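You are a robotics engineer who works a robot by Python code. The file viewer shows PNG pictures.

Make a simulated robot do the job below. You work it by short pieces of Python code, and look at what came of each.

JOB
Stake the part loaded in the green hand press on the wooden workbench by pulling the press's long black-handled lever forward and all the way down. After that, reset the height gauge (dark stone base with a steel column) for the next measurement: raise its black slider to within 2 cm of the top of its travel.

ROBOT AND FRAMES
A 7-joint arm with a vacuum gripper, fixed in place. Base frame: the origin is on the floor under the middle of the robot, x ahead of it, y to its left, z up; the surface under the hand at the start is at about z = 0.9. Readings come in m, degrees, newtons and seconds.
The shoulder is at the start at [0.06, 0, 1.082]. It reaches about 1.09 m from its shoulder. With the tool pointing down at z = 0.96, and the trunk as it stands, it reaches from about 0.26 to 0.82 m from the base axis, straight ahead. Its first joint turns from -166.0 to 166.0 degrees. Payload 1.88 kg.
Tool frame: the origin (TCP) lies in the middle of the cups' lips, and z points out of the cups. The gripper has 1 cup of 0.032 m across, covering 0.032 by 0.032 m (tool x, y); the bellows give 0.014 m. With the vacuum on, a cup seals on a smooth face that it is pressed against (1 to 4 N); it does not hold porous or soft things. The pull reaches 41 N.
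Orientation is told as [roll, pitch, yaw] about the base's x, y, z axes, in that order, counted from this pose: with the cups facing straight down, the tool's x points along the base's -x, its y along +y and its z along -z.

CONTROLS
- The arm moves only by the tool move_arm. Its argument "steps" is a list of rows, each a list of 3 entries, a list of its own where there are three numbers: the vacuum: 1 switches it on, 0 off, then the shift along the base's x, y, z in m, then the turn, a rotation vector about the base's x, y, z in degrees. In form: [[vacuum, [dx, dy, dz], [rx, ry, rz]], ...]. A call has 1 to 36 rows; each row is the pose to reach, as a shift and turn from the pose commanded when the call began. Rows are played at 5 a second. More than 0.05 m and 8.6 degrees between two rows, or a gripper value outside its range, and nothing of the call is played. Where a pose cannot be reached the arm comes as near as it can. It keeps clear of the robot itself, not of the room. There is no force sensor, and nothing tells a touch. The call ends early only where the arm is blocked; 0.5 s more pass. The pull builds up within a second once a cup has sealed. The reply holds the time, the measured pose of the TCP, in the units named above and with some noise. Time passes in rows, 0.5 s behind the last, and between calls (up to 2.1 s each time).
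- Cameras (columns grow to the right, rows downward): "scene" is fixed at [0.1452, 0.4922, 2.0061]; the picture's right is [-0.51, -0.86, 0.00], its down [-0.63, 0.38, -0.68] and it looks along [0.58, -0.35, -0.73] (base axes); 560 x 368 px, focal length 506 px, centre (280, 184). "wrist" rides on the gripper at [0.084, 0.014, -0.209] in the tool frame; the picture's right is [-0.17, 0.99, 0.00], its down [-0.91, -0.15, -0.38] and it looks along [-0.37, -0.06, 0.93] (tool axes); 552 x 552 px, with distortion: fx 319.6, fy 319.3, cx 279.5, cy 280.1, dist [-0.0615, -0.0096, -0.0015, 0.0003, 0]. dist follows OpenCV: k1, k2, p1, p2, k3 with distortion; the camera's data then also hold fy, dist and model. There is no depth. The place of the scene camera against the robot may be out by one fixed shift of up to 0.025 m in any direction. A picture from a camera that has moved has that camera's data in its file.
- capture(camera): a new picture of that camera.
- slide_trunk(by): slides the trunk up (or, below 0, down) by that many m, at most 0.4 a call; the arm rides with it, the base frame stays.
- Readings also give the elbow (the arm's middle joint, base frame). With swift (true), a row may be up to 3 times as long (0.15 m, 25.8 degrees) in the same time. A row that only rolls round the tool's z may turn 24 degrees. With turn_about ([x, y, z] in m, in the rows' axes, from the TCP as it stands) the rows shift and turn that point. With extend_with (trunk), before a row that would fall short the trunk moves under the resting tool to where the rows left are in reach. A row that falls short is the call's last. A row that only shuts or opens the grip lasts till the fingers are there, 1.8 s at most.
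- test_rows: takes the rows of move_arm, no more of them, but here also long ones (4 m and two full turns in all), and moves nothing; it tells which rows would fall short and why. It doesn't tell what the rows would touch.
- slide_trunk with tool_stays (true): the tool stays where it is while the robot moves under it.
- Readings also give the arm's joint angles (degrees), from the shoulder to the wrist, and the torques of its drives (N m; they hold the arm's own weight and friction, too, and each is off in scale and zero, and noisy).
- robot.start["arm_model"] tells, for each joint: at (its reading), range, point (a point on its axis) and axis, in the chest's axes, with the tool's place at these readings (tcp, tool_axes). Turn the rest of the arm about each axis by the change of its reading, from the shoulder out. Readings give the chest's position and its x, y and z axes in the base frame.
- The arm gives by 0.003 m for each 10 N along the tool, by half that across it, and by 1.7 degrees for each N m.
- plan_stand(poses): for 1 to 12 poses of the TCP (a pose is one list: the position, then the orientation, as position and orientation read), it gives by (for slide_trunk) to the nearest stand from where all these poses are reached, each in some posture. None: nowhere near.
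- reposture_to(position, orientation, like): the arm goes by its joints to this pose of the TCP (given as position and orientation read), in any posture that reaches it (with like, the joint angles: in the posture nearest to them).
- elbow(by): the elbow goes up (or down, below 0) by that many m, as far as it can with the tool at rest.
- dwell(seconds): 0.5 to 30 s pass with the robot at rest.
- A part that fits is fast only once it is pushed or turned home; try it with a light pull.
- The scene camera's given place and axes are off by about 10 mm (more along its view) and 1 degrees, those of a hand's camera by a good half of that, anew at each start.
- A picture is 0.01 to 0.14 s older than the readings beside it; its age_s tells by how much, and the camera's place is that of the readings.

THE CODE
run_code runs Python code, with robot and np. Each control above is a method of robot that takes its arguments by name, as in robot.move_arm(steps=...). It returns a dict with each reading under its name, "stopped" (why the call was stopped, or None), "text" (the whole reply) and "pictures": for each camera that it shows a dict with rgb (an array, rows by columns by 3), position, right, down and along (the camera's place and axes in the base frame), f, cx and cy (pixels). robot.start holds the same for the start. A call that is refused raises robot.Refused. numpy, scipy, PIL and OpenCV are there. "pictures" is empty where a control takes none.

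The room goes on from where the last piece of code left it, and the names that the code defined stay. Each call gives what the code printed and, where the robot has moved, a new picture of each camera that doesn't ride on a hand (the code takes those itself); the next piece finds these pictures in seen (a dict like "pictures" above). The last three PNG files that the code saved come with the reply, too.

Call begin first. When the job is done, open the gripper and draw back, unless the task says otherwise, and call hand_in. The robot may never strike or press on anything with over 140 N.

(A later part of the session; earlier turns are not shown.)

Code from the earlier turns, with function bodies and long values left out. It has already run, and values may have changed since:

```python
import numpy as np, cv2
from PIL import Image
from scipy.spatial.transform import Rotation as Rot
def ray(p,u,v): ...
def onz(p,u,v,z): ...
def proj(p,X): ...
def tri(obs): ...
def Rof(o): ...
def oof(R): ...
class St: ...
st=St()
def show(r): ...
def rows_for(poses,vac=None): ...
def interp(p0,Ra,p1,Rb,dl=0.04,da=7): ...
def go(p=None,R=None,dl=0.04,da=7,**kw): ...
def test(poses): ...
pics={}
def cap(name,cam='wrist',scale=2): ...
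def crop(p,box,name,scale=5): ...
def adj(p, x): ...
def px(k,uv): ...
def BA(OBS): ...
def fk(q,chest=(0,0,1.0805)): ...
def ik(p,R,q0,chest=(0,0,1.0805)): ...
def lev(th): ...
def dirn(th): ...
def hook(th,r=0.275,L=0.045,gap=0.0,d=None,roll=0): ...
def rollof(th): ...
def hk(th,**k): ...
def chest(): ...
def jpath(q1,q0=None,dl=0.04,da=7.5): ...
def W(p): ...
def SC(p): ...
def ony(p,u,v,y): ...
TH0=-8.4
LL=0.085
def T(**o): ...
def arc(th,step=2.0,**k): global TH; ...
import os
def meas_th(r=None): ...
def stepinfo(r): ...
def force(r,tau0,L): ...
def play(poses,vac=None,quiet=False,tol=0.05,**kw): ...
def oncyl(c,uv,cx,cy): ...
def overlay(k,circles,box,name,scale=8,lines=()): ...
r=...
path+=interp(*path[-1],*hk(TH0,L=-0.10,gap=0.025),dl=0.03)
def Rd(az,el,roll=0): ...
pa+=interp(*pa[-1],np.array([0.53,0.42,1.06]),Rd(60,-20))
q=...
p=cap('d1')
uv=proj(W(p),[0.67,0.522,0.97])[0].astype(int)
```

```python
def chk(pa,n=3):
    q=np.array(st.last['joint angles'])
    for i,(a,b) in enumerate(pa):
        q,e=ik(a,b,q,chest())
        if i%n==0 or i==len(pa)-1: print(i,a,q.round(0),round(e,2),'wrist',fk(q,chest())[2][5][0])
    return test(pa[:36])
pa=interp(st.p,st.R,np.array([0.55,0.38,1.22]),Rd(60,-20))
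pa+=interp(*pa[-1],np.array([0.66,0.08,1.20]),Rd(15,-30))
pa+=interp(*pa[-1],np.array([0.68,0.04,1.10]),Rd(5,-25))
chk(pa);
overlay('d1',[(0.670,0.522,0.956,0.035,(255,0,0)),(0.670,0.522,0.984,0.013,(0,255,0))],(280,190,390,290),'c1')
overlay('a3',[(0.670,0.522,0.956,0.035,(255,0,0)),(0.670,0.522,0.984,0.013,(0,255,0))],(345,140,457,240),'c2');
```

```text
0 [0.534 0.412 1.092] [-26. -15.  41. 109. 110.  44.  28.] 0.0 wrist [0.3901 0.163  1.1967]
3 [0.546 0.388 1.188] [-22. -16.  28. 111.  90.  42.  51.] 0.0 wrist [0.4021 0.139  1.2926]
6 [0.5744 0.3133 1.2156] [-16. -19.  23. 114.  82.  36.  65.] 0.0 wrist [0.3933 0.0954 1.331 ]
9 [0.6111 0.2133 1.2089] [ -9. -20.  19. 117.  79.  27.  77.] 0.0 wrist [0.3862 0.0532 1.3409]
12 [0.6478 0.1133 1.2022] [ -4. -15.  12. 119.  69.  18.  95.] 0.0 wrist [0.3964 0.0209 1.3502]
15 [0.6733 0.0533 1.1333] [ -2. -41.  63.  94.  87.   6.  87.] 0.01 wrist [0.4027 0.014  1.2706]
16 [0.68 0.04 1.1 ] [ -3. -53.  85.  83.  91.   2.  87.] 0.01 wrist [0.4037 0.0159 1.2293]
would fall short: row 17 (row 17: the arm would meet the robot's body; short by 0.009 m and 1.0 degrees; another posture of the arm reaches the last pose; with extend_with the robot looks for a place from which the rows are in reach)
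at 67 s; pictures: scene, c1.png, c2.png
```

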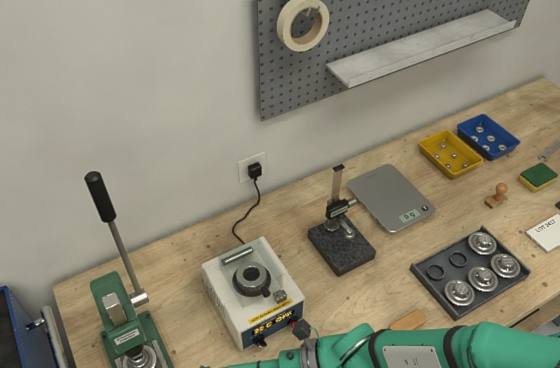

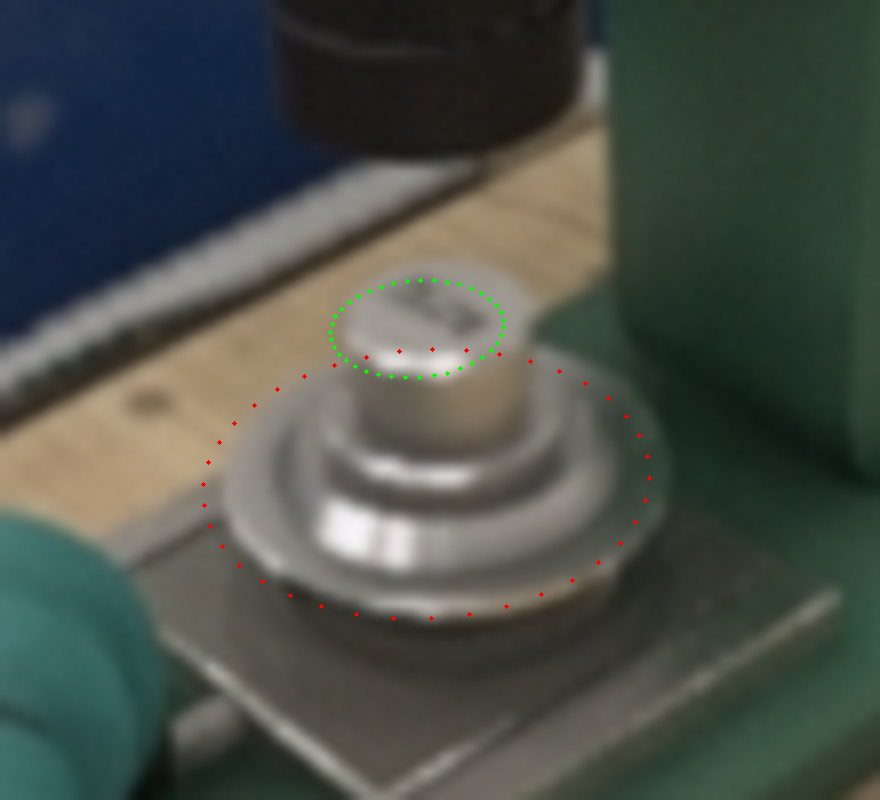

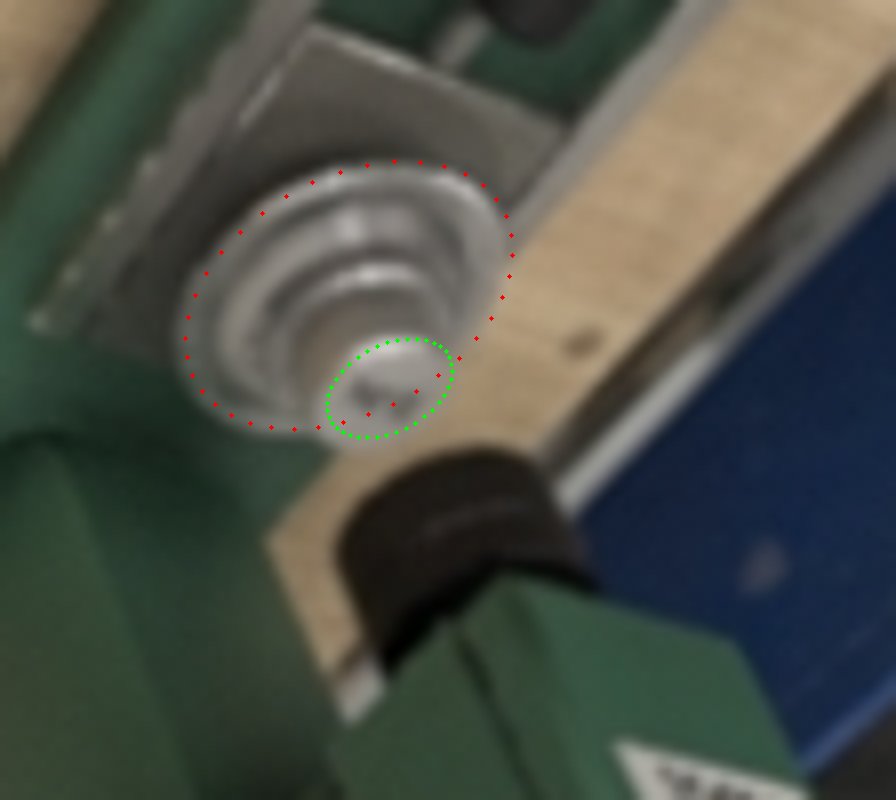

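```python
pa=interp(st.p,st.R,np.array([0.55,0.38,1.22]),Rd(60,-20))
pa+=interp(*pa[-1],np.array([0.66,0.08,1.20]),Rd(25,-15))
pa+=interp(*pa[-1],np.array([0.70,0.02,1.08]),Rd(20,-5))
r=chk(pa)
def look(name,X=(0.78,-0.05,1.04),h=90,sc=5):
    p=cap(name);uv=proj(W(p),X)[0].astype(int)
    box=(int(uv[0]-h),int(uv[1]-h),int(uv[0]+h),int(uv[1]+h));print(name,'box',box);crop(p,box,name+'c',sc);return box
if 'every row' in r['text']:
    play(pa); look('g1')
```

```text
0 [0.534 0.412 1.092] [-26. -15.  41. 109. 110.  44.  28.] 0.0 wrist [0.3901 0.163  1.1967]
3 [0.546 0.388 1.188] [-22. -16.  28. 111.  90.  42.  51.] 0.0 wrist [0.4021 0.139  1.2926]
6 [0.5744 0.3133 1.2156] [-14. -20.  26. 113.  87.  42.  55.] 0.0 wrist [0.3967 0.0849 1.3147]
9 [0.6111 0.2133 1.2089] [ -4. -23.  29. 116.  94.  42.  49.] 0.0 wrist [0.3886 0.0238 1.2995]
12 [0.6478 0.1133 1.2022] [  5. -24.  32. 115. 101.  41.  43.] 0.0 wrist [ 0.3895 -0.0288  1.2842]
15 [0.68 0.05 1.14] [ 11. -21.  46. 110. 116.  53.  19.] 0.0 wrist [ 0.4015 -0.0652  1.1932]
17 [0.7  0.02 1.08] [ 13. -14.  57. 103. 121.  67.   3.] 0.0 wrist [ 0.4135 -0.0842  1.1067]
every row is in reach
t 71.7 pos [0.7057, 0.0243, 1.0777] ori [-1.4, 85.1, -161.5] stopped None
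  q [12.6, -13.0, 55.9, 102.8, 122.1, 67.0, 2.9] tau [0.4, -11.82, -15.5, -6.69, 0.25, 0.77, 0.04] elbow [0.1786, -0.0255, 1.401] trunk [-0.531, 0.059]
  err mm [ 5.7  4.3 -2.3] ang 0.19
g1 box (298, 187, 478, 367)
at 72 s; pictures: scene, g1.png, g1c.png
```

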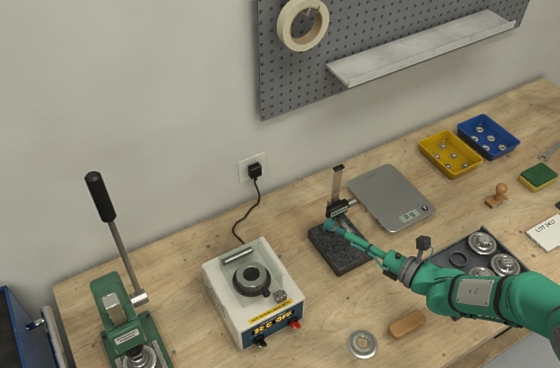

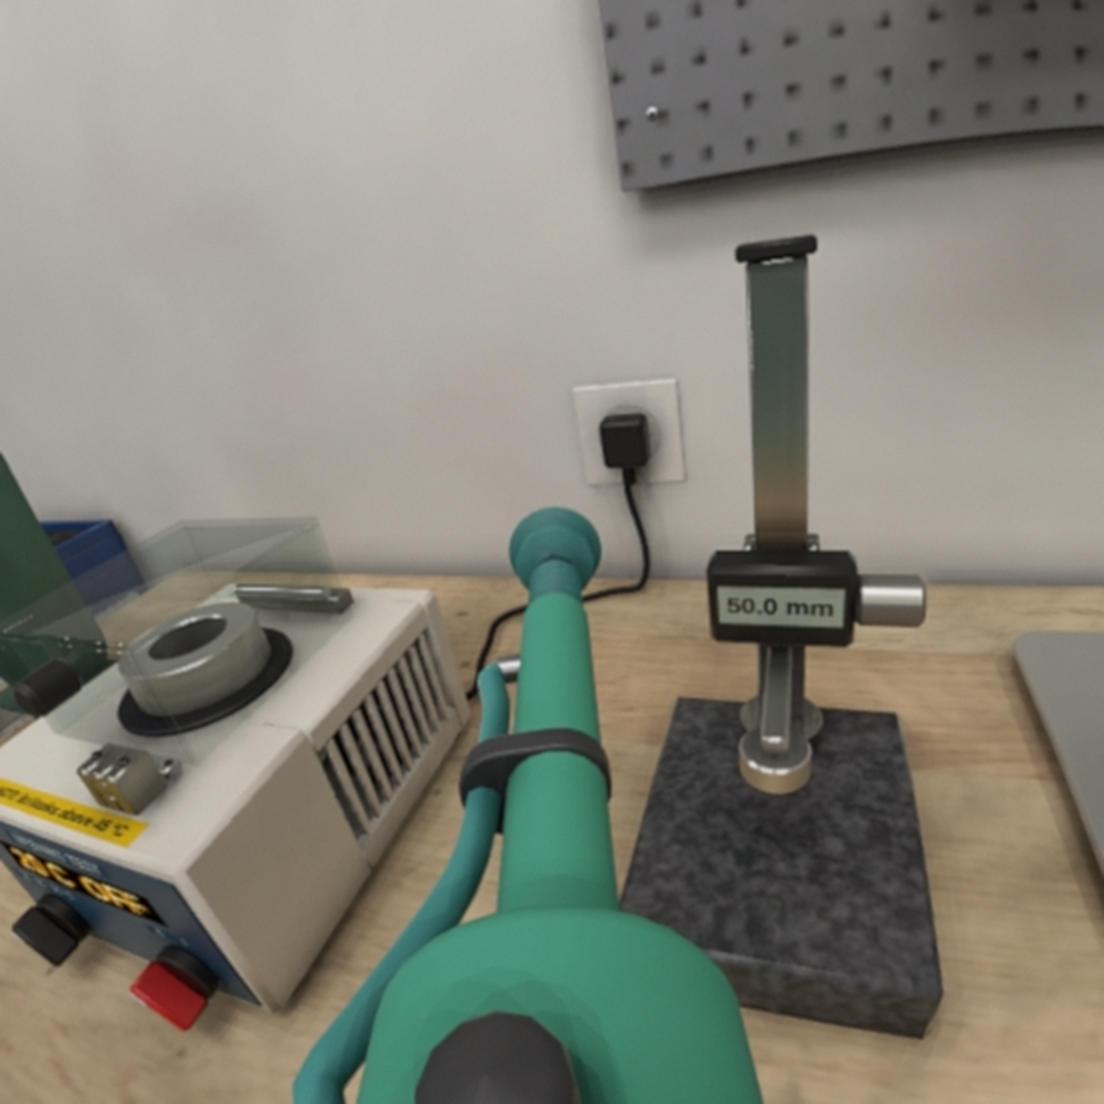

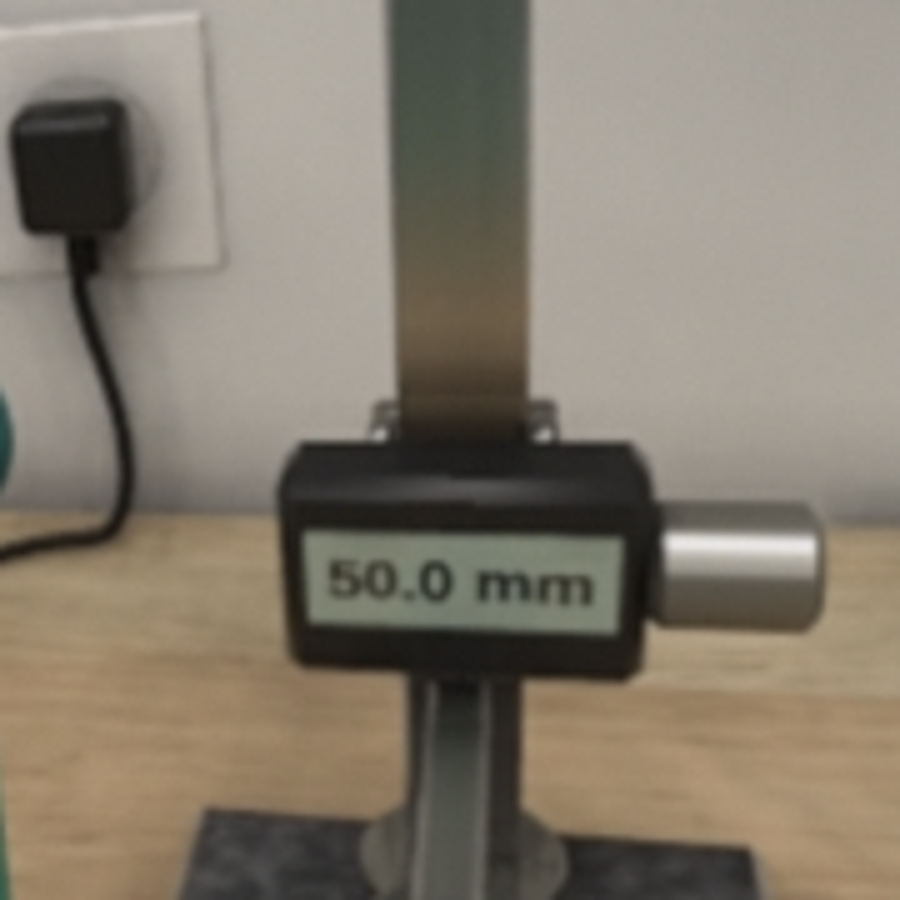

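```python
pa=interp(st.p,st.R,np.array([0.67,-0.03,1.09]),Rd(28,-8))
pa+=interp(*pa[-1],np.array([0.68,-0.12,1.08]),Rd(40,-8))
pa+=interp(*pa[-1],np.array([0.715,-0.12,1.04]),Rd(62,-8))
r=chk(pa)
if 'every row' in r['text']:
    play(pa); look('g2',h=100)
```

```text
0 [ 0.685 -0.005  1.085] [ 20. -13.  54. 104. 107.  70.   9.] 0.0 wrist [ 0.4072 -0.1286  1.1197]
3 [ 0.6767 -0.09    1.0833] [36.  0. 49. 90. 74. 86. 16.] 0.0 wrist [ 0.4315 -0.268   1.1259]
6 [ 0.6975 -0.12    1.06  ] [ 39.  20.  42.  70.  53. 102.  16.] 0.0 wrist [ 0.5067 -0.3554  1.1026]
8 [ 0.715 -0.12   1.04 ] [ 37.  34.  36.  56.  41. 113.  15.] 0.0 wrist [ 0.5727 -0.3875  1.0826]
every row is in reach
t 74.0 pos [0.717, -0.1168, 1.0375] ori [-0.4, 81.9, -118.2] stopped None
  q [36.7, 34.1, 37.1, 55.5, 41.2, 112.7, 15.6] tau [0.77, -24.2, -17.69, -7.79, 0.56, 0.73, 0.01] elbow [0.3095, -0.1869, 1.2774] trunk [-0.531, 0.059]
  err mm [ 2.   3.2 -2.5] ang 0.23
g2 box (199, 127, 399, 327)
at 74 s; pictures: scene, g2.png, g2c.png
```

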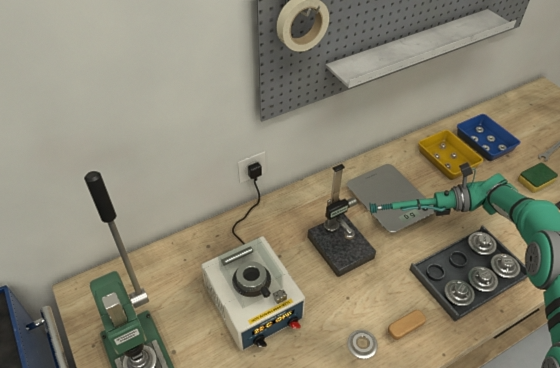

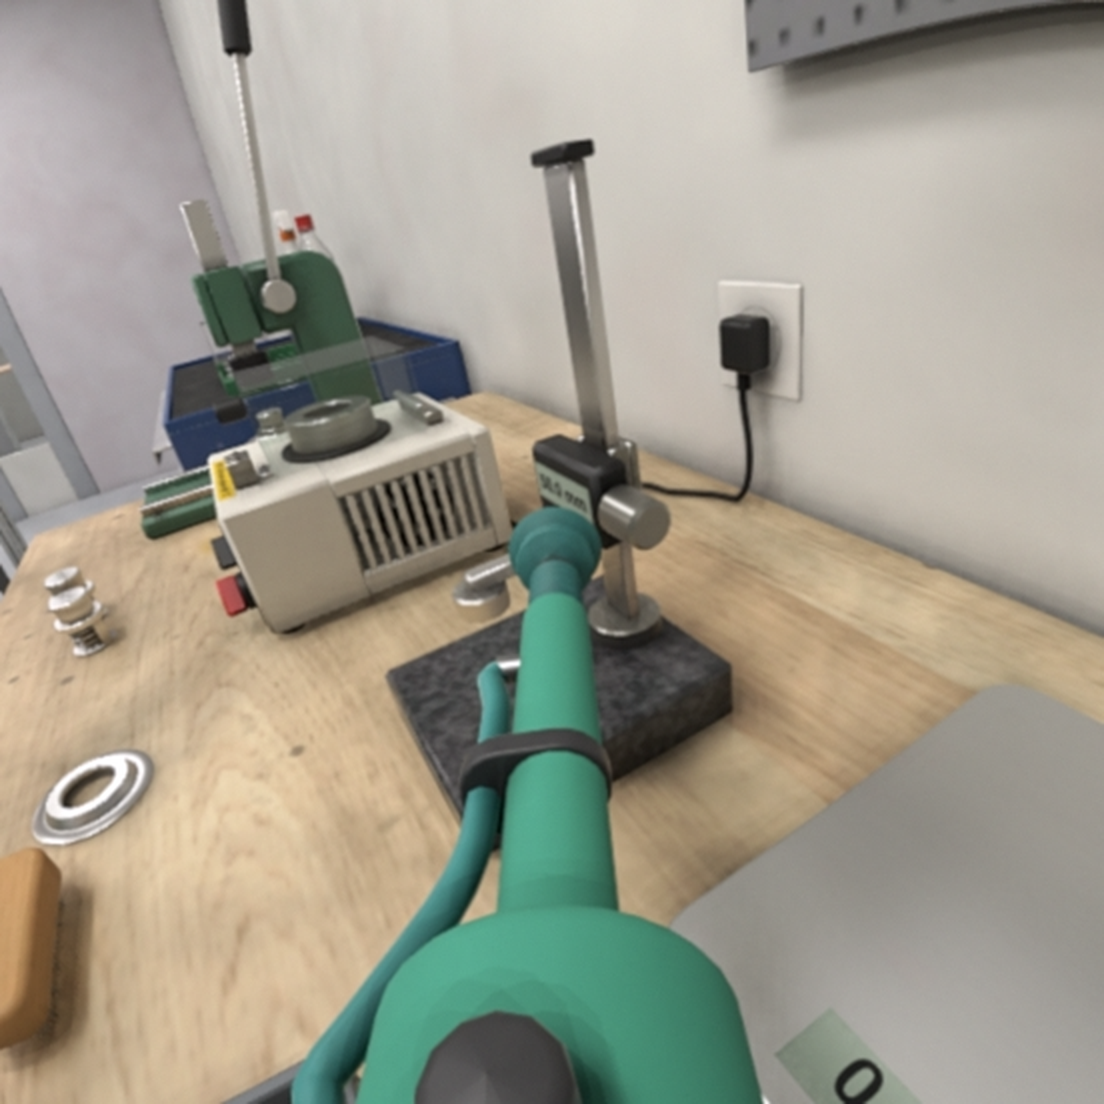

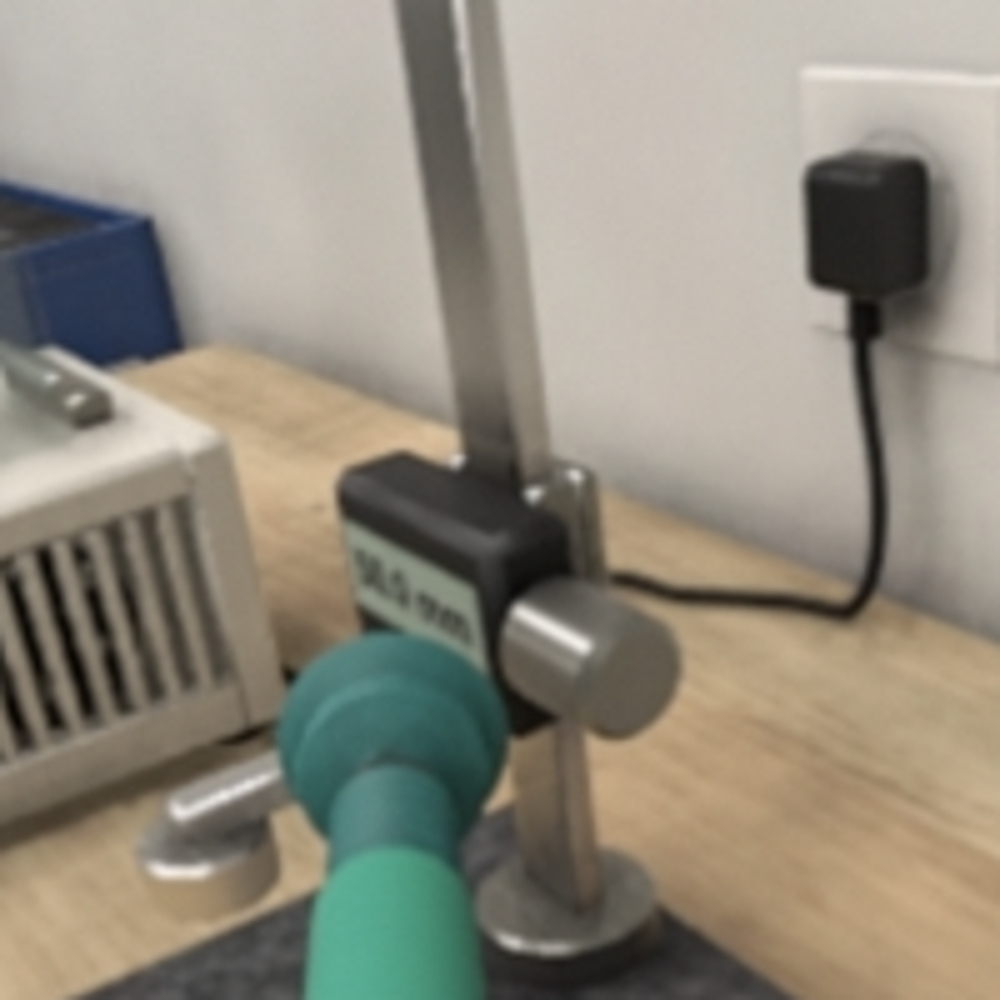

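```python
def c2(box,uv,sc=5): return (2*(box[0]+uv[0]/sc),2*(box[1]+uv[1]/sc))
B1=(298,187);B2=(199,127)
G=dict(
knobend=dict(g1=c2(B1,(818,568)),g2=c2(B2,(632,680))),
dispTR=dict(g1=c2(B1,(624,537)),g2=c2(B2,(477,587))),
dispTL=dict(g1=c2(B1,(302,531)),g2=c2(B2,(341,520))),
slTopBackL=dict(g1=c2(B1,(302,442)),g2=c2(B2,(403,452))),
slTopBackR=dict(g1=c2(B1,(634,444)),g2=c2(B2,(560,515))),
sleeveTopR=dict(g1=c2(B1,(552,402)),g2=c2(B2,(583,468))),
probe=dict(g1=(775,755),g2=(481,590)),
cap=dict(g1=(777,243),g2=(563,148),S=(1016,503),a1=(289,752)),
foot=dict(g1=(782,716),g2=(623,614)),
baseBR=dict(g1=(896,713),g2=(731,664)),
baseFL=dict(g2=(387,672),a3=(103,92),S=(1018,812)),
plug2=dict(g1=(623,442),g2=(741,345)),
pegc2=dict(g1=(623,191),g2=(750,71)),
)
for n,o in G.items(): print(n,*T(**o))
g1=W(pics['g1'])
def onx(p,uv,x):
    o,d=ray(p,*px('w',uv));return o+d*(x-o[0])/d[0]
for n,uv,x in (('knob top',c2(B1,(740,503)),0.762),('knob bot',c2(B1,(740,630)),0.762),('knob root',c2(B1,(655,565)),0.762),('front BL',c2(B1,(295,665)),0.752),('front BR',c2(B1,(638,680)),0.752),('front TL',c2(B1,(282,490)),0.752),('cap under',(777,261),0.772),('colL',(752,400),0.776),('colR',(808,400),0.776)):
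    print(n,onx(g1,uv,x))
print(onz(g1,*px('w',(940,990)),0.925),onz(g1,*px('w',(922,1037)),0.9),onz(g1,*px('w',(678,699)),0.925))
```

```text
knobend [ 0.7658 -0.107   1.0275] [0.0009 0.0009]
dispTR [ 0.757  -0.0768  1.0378] [0.0009 0.0009]
dispTL [ 0.7573 -0.0265  1.0373] [0.0004 0.0004]
slTopBackL [ 0.7737 -0.0252  1.0457] [0.0005 0.0005]
slTopBackR [ 0.7737 -0.079   1.0458] [0.001 0.001]
sleeveTopR [ 0.7876 -0.0665  1.0469] [0.001 0.001]
probe [ 0.7068 -0.0511  0.996 ] [0.0019 0.0019]
cap [ 0.7809 -0.0498  1.1624] [0.0032 0.0036 0.0028 0.0035]
foot [ 0.78   -0.0523  0.949 ] [0.0004 0.0004]
baseBR [ 0.8041 -0.1084  0.9358] [0.0008 0.0008]
baseFL [0.6552 0.015  0.9284] [0.0066 0.0084 0.0044]
plug2 [0.9823 0.0676 1.0313] [0.0004 0.0004]
pegc2 [0.9776 0.0454 1.2004] [0.0005 0.0005]
knob top [ 0.762  -0.0942  1.0404]
knob bot [ 0.762  -0.0959  1.0165]
knob root [ 0.762  -0.0823  1.0287]
front BL [ 0.752  -0.0248  1.013 ]
front BR [ 0.752  -0.0798  1.0129]
front TL [ 0.752  -0.0244  1.0476]
cap under [ 0.772  -0.0523  1.1589]
colL [ 0.776  -0.0418  1.1097]
colR [ 0.776  -0.0624  1.1082]
[ 0.6657 -0.1115  0.925 ] [ 0.6603 -0.1084  0.9   ] [0.8146 0.0073 0.925 ]
at 74 s; pictures: none, as the robot has not moved
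```

```python
RG=Rd(10,-12);dG=RG[:,2]
def under(z,L,y=-0.096): return np.array([0.765,y,z])+dG*L
pa=interp(st.p,st.R,np.array([0.69,-0.13,1.04]),Rd(40,-10),da=6)
pa+=interp(*pa[-1],under(0.988,-0.06),RG,da=5)
pb=interp(*pa[-1],under(0.988,0.072),RG,dl=0.03)
pb+=interp(*pb[-1],under(1.12,0.072),RG,dl=0.03)
r=chk(pa+pb,2)
if 'every row' in r['text']:
    play(pa+[pa[-1]]*2); look('g3',h=100)
```

```text
0 [ 0.7087 -0.1225  1.04  ] [ 38.  28.  40.  62.  47. 106.  16.] 0.0 wrist [ 0.5417 -0.3749  1.0852]
2 [ 0.6962 -0.1275  1.04  ] [39. 16. 45. 74. 59. 95. 16.] 0.0 wrist [ 0.4847 -0.3427  1.0905]
4 [ 0.6925 -0.1266  1.0344] [38.  8. 49. 84. 71. 85. 15.] 0.0 wrist [ 0.448  -0.3023  1.089 ]
6 [ 0.6974 -0.1198  1.0231] [35.  3. 52. 90. 86. 77. 13.] 0.0 wrist [ 0.43   -0.2569  1.0807]
8 [ 0.7023 -0.113   1.0118] [ 30.  -2.  54.  95. 102.  70.   9.] 0.0 wrist [ 0.418  -0.2086  1.0724]
10 [ 0.7072 -0.1062  1.0005] [ 24.  -5.  57.  99. 120.  64.   2.] 0.0 wrist [ 0.4124 -0.1581  1.0641]
12 [ 0.7581 -0.0972  0.9895] [ 20.   2.  55.  91. 125.  61.   3.] 0.0 wrist [ 0.4633 -0.1491  1.0531]
14 [ 0.8089 -0.0883  0.9785] [ 17.  10.  53.  84. 129.  57.   4.] 0.0 wrist [ 0.5142 -0.1402  1.0422]
16 [ 0.8344 -0.0838  0.9994] [ 16.  12.  50.  81. 130.  53.   8.] 0.0 wrist [ 0.5396 -0.1357  1.0631]
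18 [ 0.8344 -0.0838  1.0522] [ 16.   7.  46.  84. 128.  48.  14.] 0.0 wrist [ 0.5396 -0.1357  1.1159]
20 [ 0.8344 -0.0838  1.105 ] [ 16.   4.  42.  86. 124.  43.  21.] 0.0 wrist [ 0.5396 -0.1357  1.1687]
every row is in reach
t 76.8 pos [0.7085, -0.104, 1.0008] ori [-0.8, 78.3, -171.1] stopped None
  q [23.6, -5.5, 57.5, 98.4, 121.3, 63.9, 2.4] tau [0.43, -13.38, -15.74, -6.38, 0.09, 0.78, 0.03] elbow [0.2048, -0.067, 1.3758] trunk [-0.531, 0.059]
  err mm [1.2972 2.1912 0.3253] ang 0.47
g3 box (118, 96, 318, 296)
at 77 s; pictures: scene, g3.png, g3c.png
```

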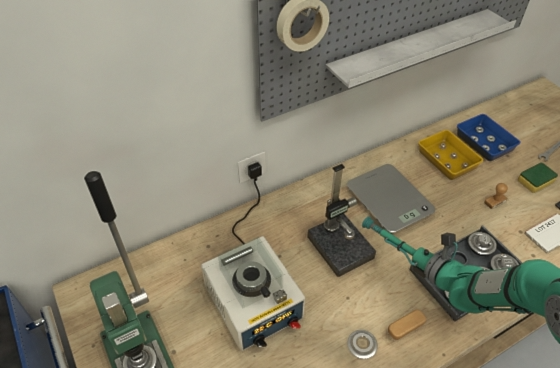

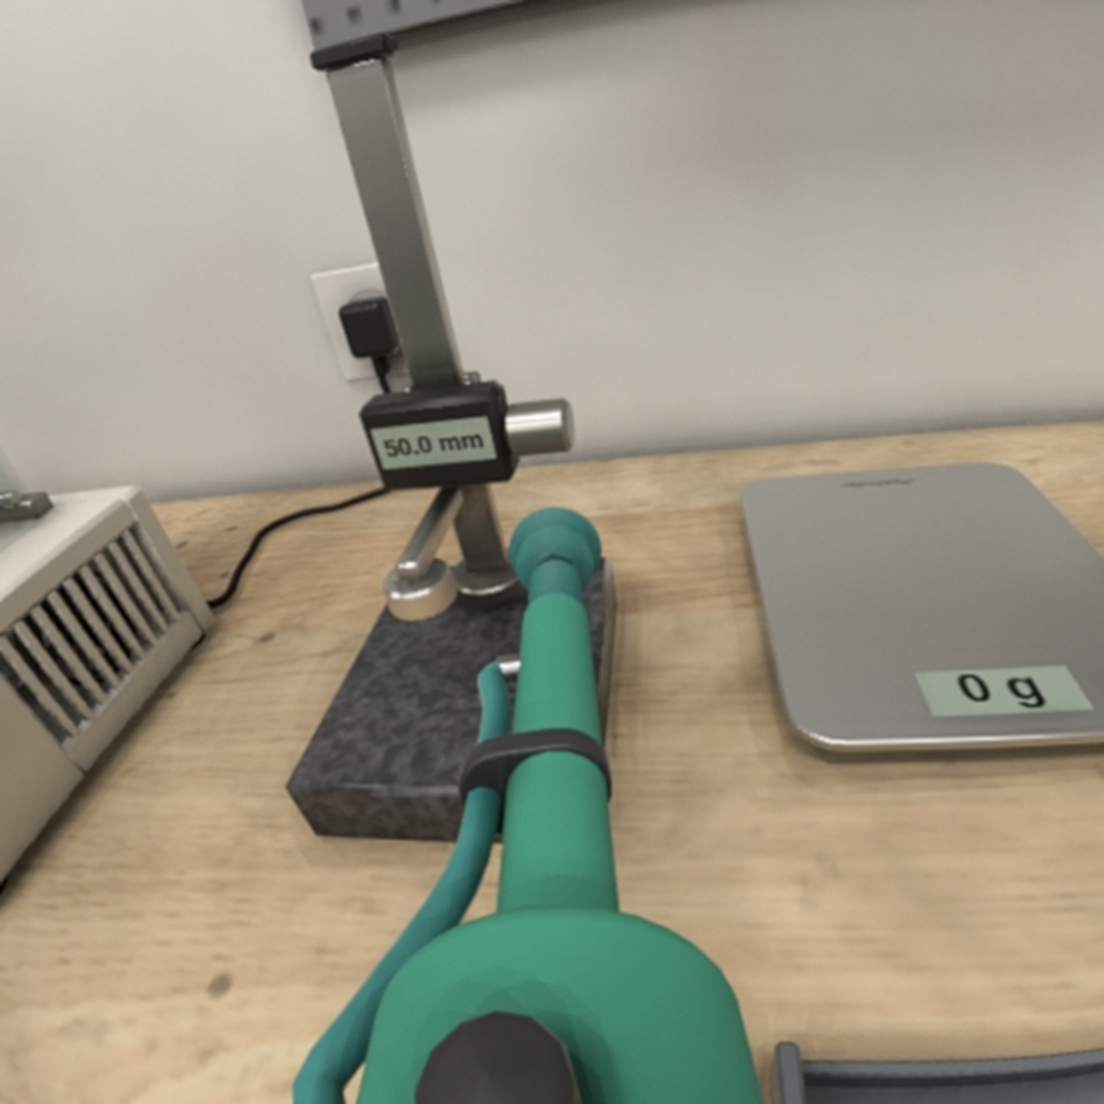

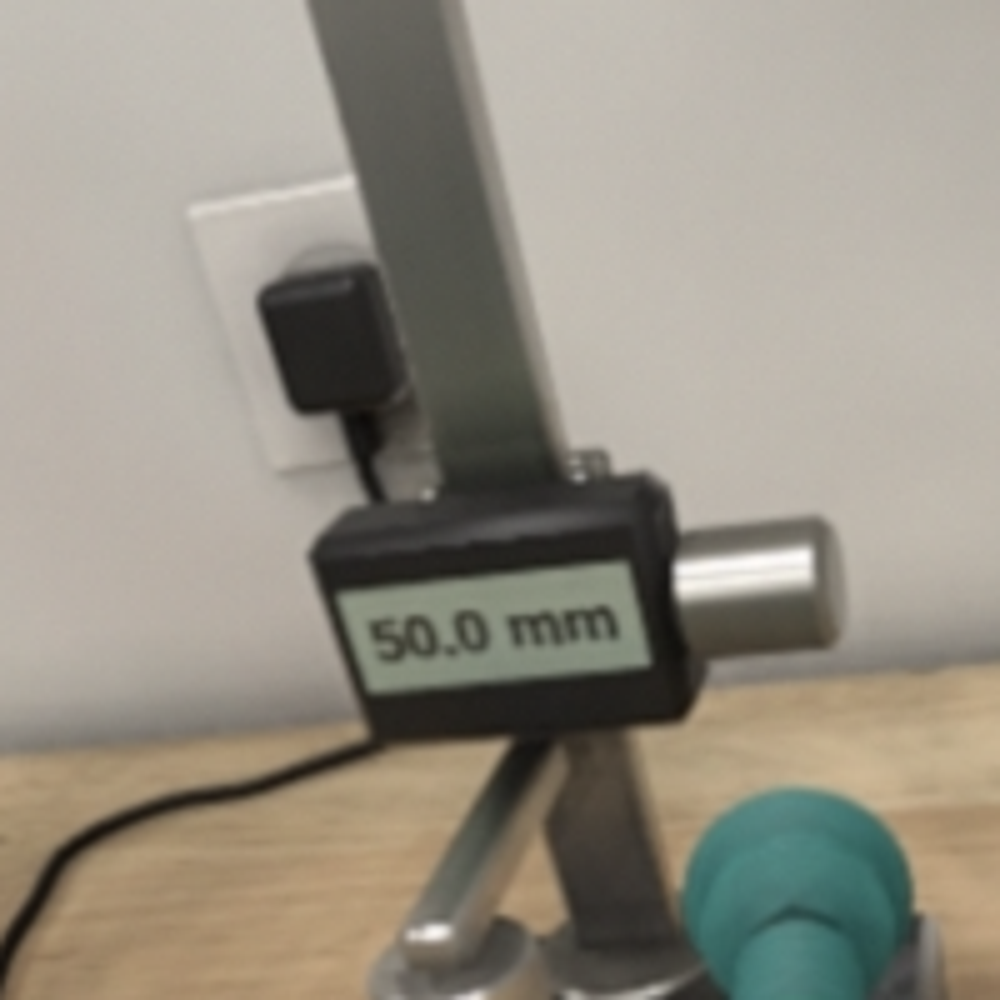

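```python
B3=(118,96)
print(T(g1=c2(B1,(818,568)),g2=c2(B2,(632,680)),g3=c2(B3,(828,582))))
print(T(g1=c2(B1,(624,537)),g2=c2(B2,(477,587)),g3=c2(B3,(627,559))))
r=go(under(0.988,0.072,y=-0.097),RG,dl=0.01)
look('g4',h=110); crop(cap('S5','scene',1),(290,140,450,300),'c1',6); os.remove('S5.png')
```

```text
(array([ 0.7659, -0.1066,  1.0267]), array([0.0007, 0.0014, 0.001 ]))
(array([ 0.7571, -0.0767,  1.0373]), array([0.0005, 0.0013, 0.0008]))
t 80.7 pos [0.8346, -0.083, 0.9723] ori [-0.7, 78.3, -170.9] stopped None
  q [15.6, 14.0, 52.0, 78.8, 130.6, 55.6, 4.9] tau [0.61, -19.47, -17.05, -6.77, 0.13, 0.87, 0.09] elbow [0.297, -0.0657, 1.3271] trunk [-0.531, 0.059]
  err mm [ 0.2433  1.7705 -0.7304] ang 0.4
g4 box (57, 118, 277, 338)
at 81 s; pictures: scene, g4.png, g4c.png, c1.png
```

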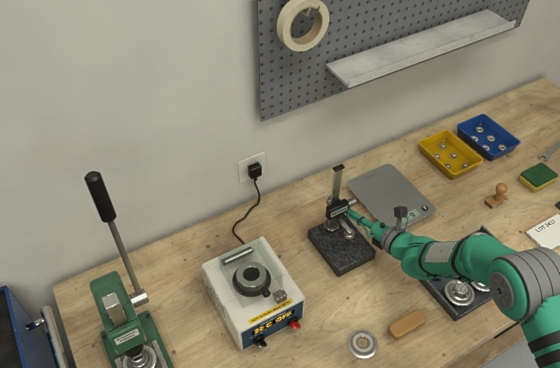

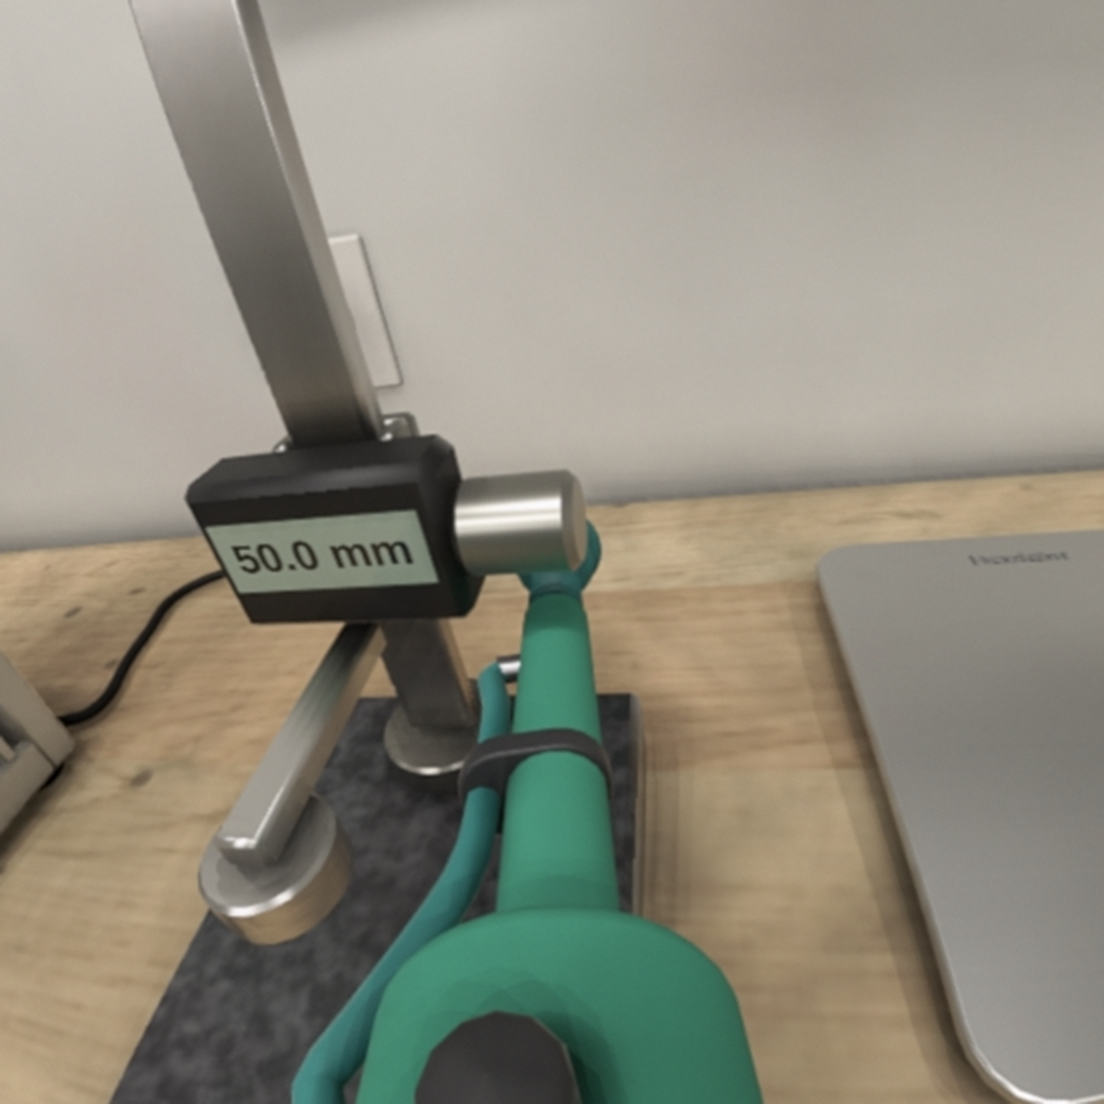

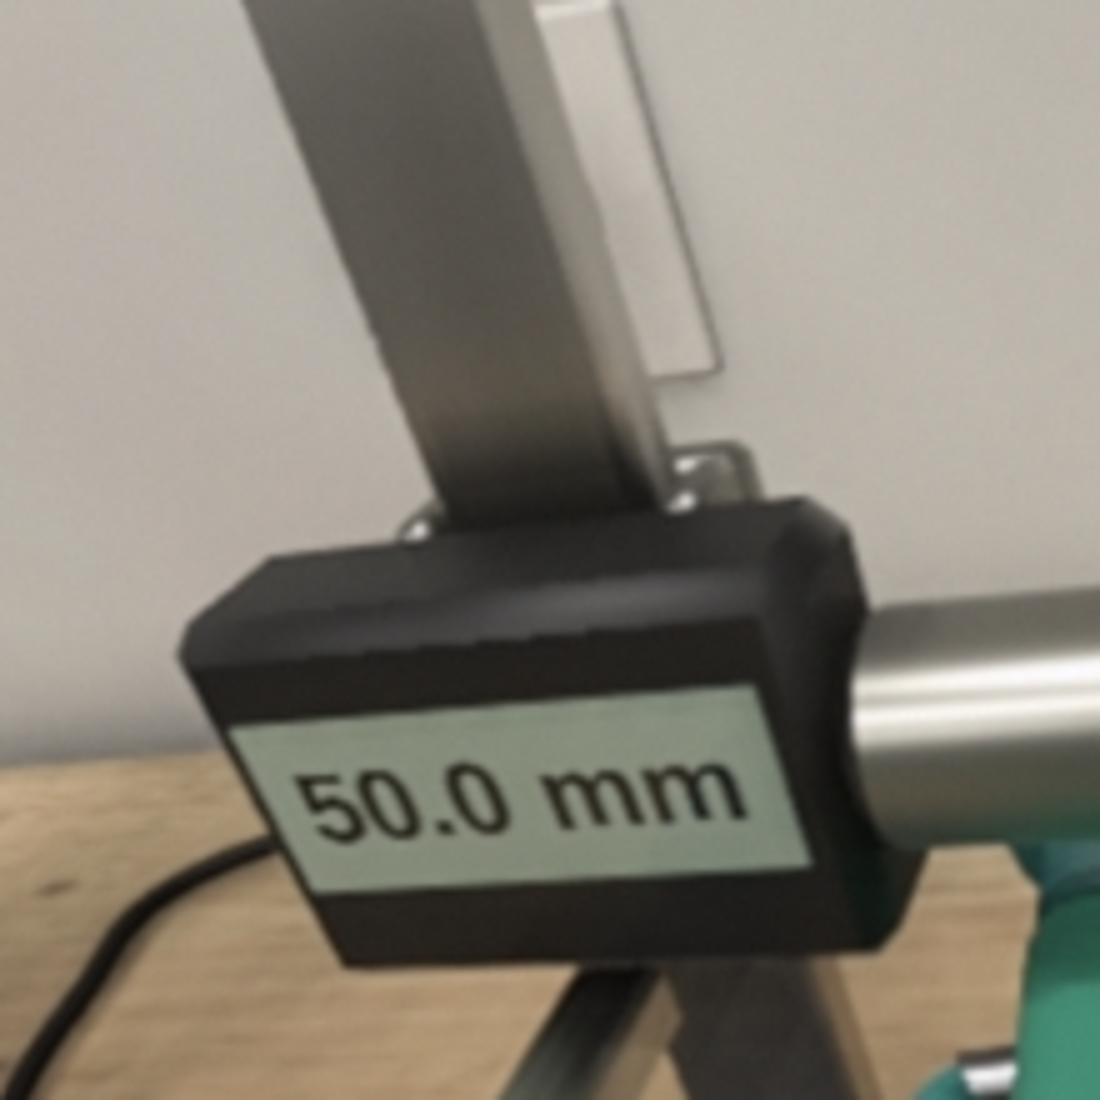

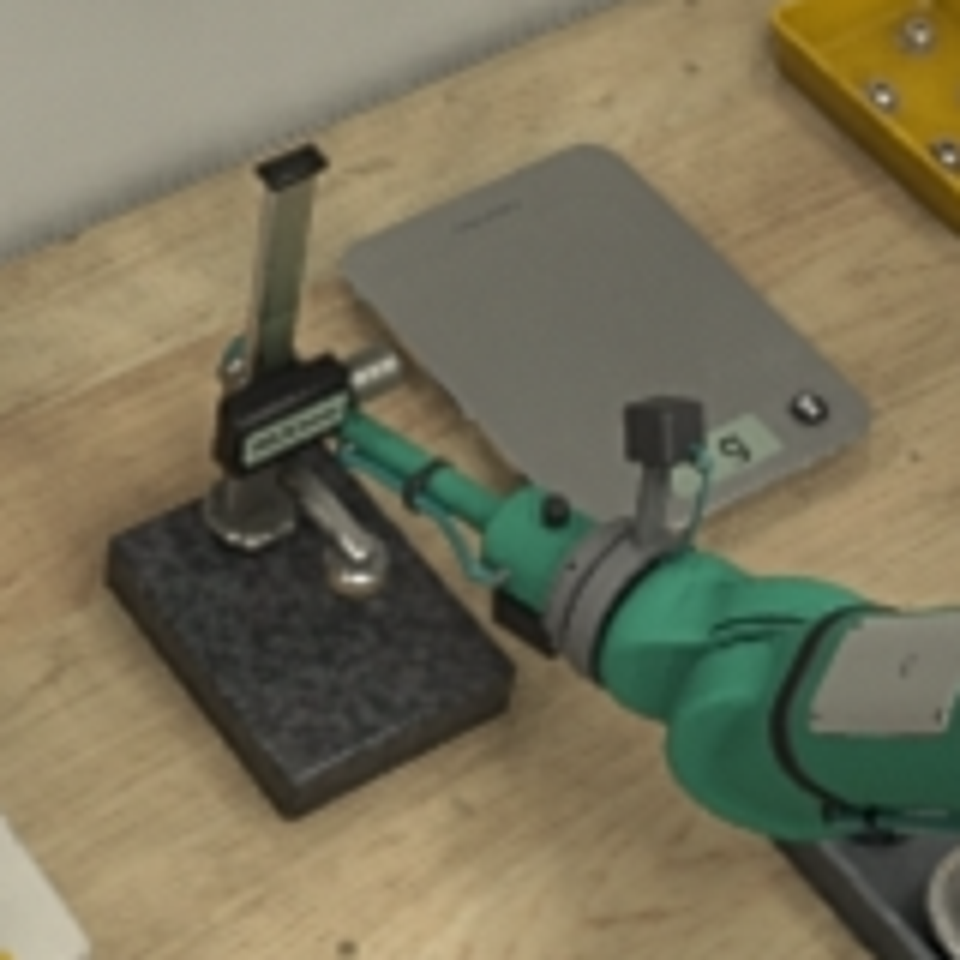

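```python
def lift(z,dl=0.002):
    r=go(under(z,0.072,y=-0.097),RG,dl=dl,quiet=True)
    F=force(r,tg0,0.072)
    print(z,'err',((np.array(r['position'])-st.p)*1000).round(1),'tau',r['joint torques'],'F',F.round(1),r['stopped']);return r,F
tg0=np.array(st.last['joint torques'])
r,F=lift(0.998); tg0=np.array(r['joint torques'])
for z in (1.004,1.009,1.014,1.019,1.024):
    r,F=lift(z)
    if F[2]>14 or r.get('bad'): break
cap('g5');
```

```text
0.998 err [ 2.9  3.5 -2.5] tau [0.21, -18.87, -17.45, -7.21, 0.23, 0.77, 0.04] F [ 3.6  0.  -1.2] None
1.004 err [ 1.7  1.8 -1.9] tau [0.06, -18.96, -17.39, -6.85, 0.22, 0.73, 0.11] F [-1.   0.3  0.2] None
1.009 err [ 2.5  1.7 -3. ] tau [0.14, -20.57, -19.06, -8.76, 0.24, 1.53, 0.04] F [0.4 0.2 2.6] None
1.014 err [ 1.9  2.6 -1.2] tau [0.26, -22.33, -20.34, -9.74, 0.58, 1.81, 0.02] F [ 0.2 -0.1  4.8] None
1.019 err [ 0.5  2.4 -2.2] tau [1.46, -21.54, -20.32, -8.83, 0.61, 1.47, 0.1] F [-0.8 -1.6  4. ] None
1.024 err [ 1.6  2.3 -2.9] tau [0.74, -20.83, -20.18, -9.41, 0.28, 1.59, 0.07] F [ 2.  -0.6  3. ] None
at 87 s; pictures: scene, g5.png
```

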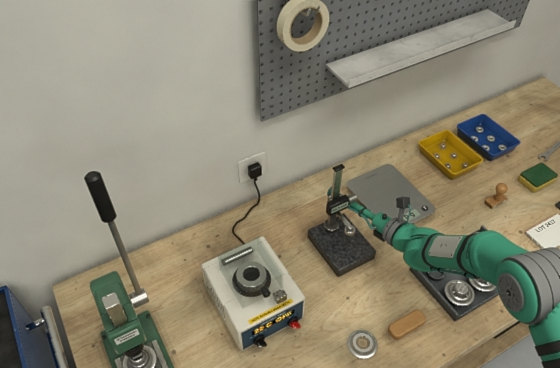

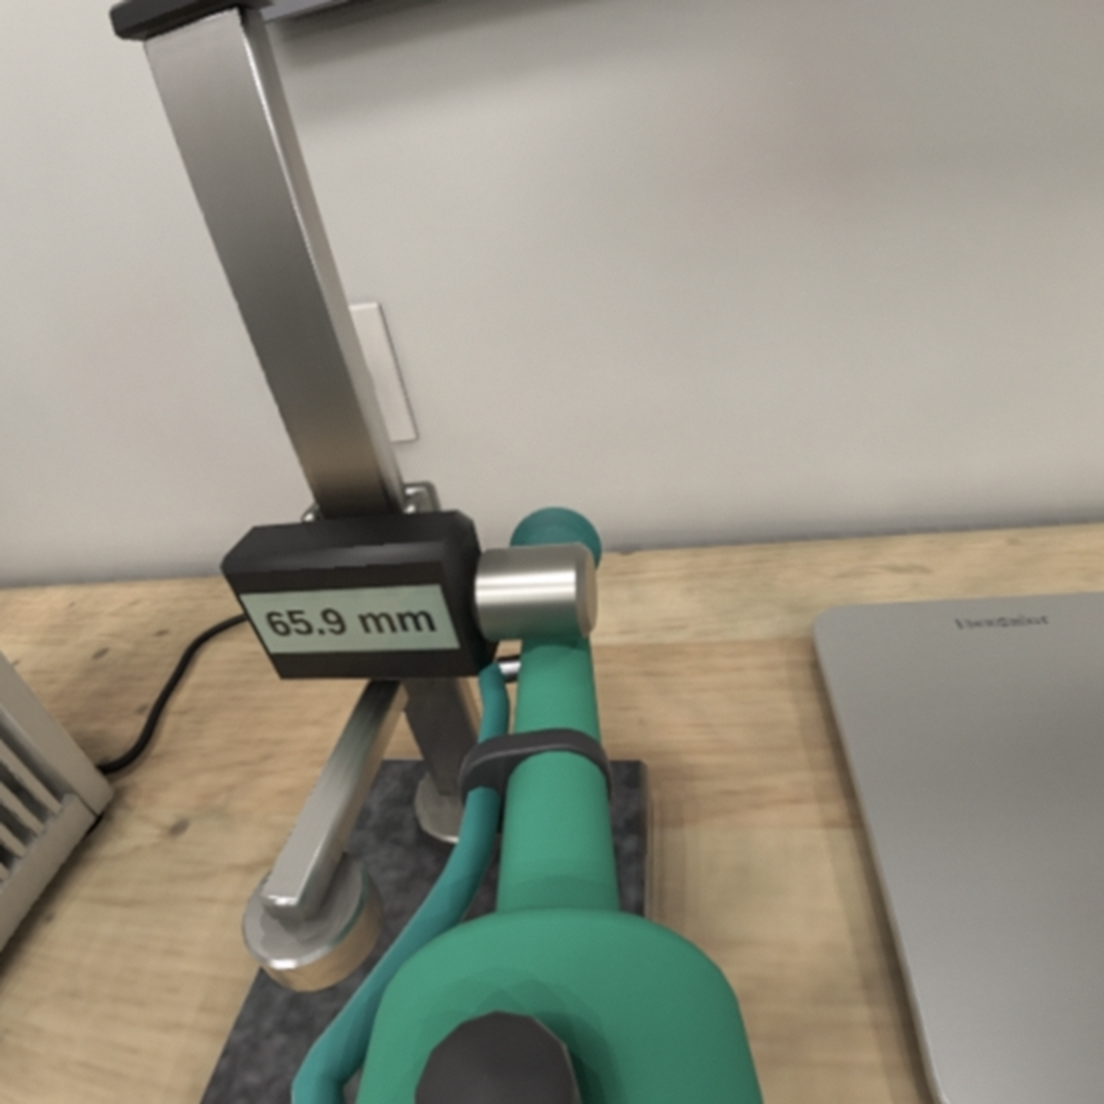

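```python
for z in (1.036,1.048,1.060,1.070,1.078,1.084,1.090,1.095):
    r,F=lift(z,dl=0.003)
    if F[2]>9 or r.get('bad'): break
cap('g6');
```

```text
1.036 err [ 1.1  1.3 -2. ] tau [0.36, -21.77, -20.65, -9.82, 0.63, 1.66, 0.04] F [ 2.1 -0.5  4. ] None
1.048 err [ 1.6  1.9 -2.3] tau [1.43, -21.49, -20.48, -10.04, 0.79, 1.57, 0.04] F [ 2.7 -2.   3.6] None
1.06 err [ 1.4  2.1 -1.1] tau [1.19, -21.41, -20.2, -9.53, 0.61, 1.49, 0.07] F [ 1.2 -1.4  3.6] None
1.07 err [ 1.2  1.8 -3.1] tau [1.57, -20.44, -20.31, -9.47, 0.51, 1.45, 0.06] F [ 3.  -2.   2.6] None
1.078 err [ 2.5  2.2 -0.6] tau [1.46, -20.86, -20.48, -10.14, 0.8, 1.4, 0.05] F [ 4.5 -2.3  2.9] None
1.084 err [ 1.1  1.5 -1.3] tau [0.83, -20.34, -20.79, -10.7, 0.57, 1.58, 0.08] F [ 7.4 -1.5  2.4] None
1.09 err [ 1.9  1.5 -2.3] tau [0.3, -19.99, -20.61, -10.04, 0.28, 1.76, 0.09] F [ 6.  -0.4  2.4] None
1.095 err [ 1.8  2.6 -3.7] tau [0.11, -20.03, -20.5, -10.07, 0.24, 1.73, 0.08] F [ 6.  -0.1  2.4] None
at 96 s; pictures: scene, g6.png
```

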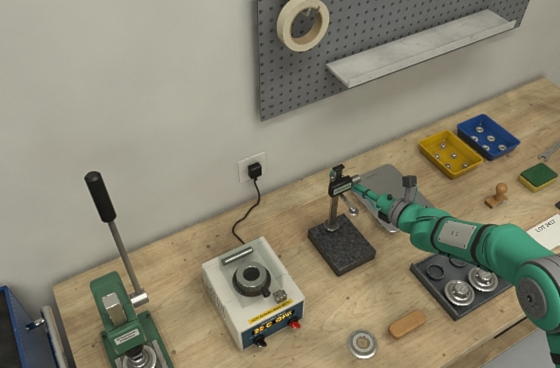

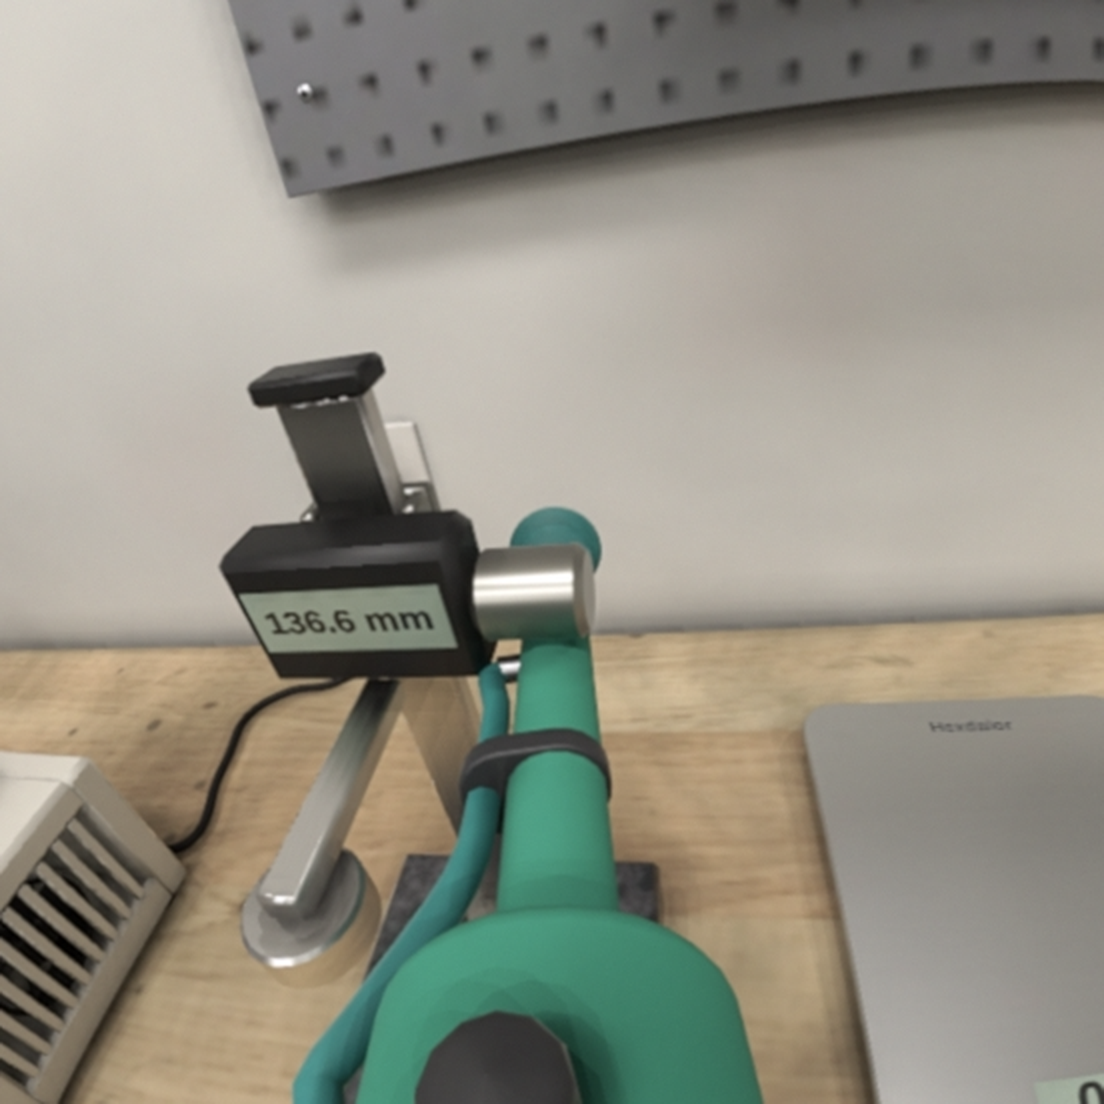

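```python
print('cap under',onx(W(pics['g6']),(320,401),0.775),'slider top',onx(W(pics['g6']),(355,515),0.775))
tg0=np.array(st.last['joint torques'])
tiles=[]
for z in np.arange(1.097,1.1171,0.002):
    r,F=lift(round(z,4),dl=0.002)
    p=robot.capture(camera='wrist')['pictures']['wrist'];tiles.append(p['rgb'][190:350,100:260])
    if F[2]>3.5 or r.get('bad'): break
while len(tiles)%4: tiles.append(tiles[0]*0)
im=np.vstack([np.hstack(tiles[i:i+4]) for i in range(0,len(tiles),4)])
Image.fromarray(im).resize((im.shape[1]*2,im.shape[0]*2),Image.LANCZOS).save('c1.png')
cap('g7');
```

```text
cap under [ 0.775  -0.0541  1.1594] slider top [ 0.775  -0.0523  1.1314]
1.097 err [ 1.4  3.  -2.3] tau [-0.16, -20.85, -20.43, -10.75, 0.55, 1.71, 0.02] F [ 0.6 -0.   0.6] None
1.099 err [ 1.7  1.6 -3.5] tau [-0.12, -22.06, -21.55, -11.92, 0.67, 2.0, 0.03] F [ 1.4 -0.1  2.2] None
1.101 err [ 2.2  1.5 -3.5] tau [-0.25, -24.32, -24.23, -13.37, 0.74, 2.86, 0.03] F [0.7 0.3 5.8] None
at 97 s; pictures: scene, c1.png, g7.png
```

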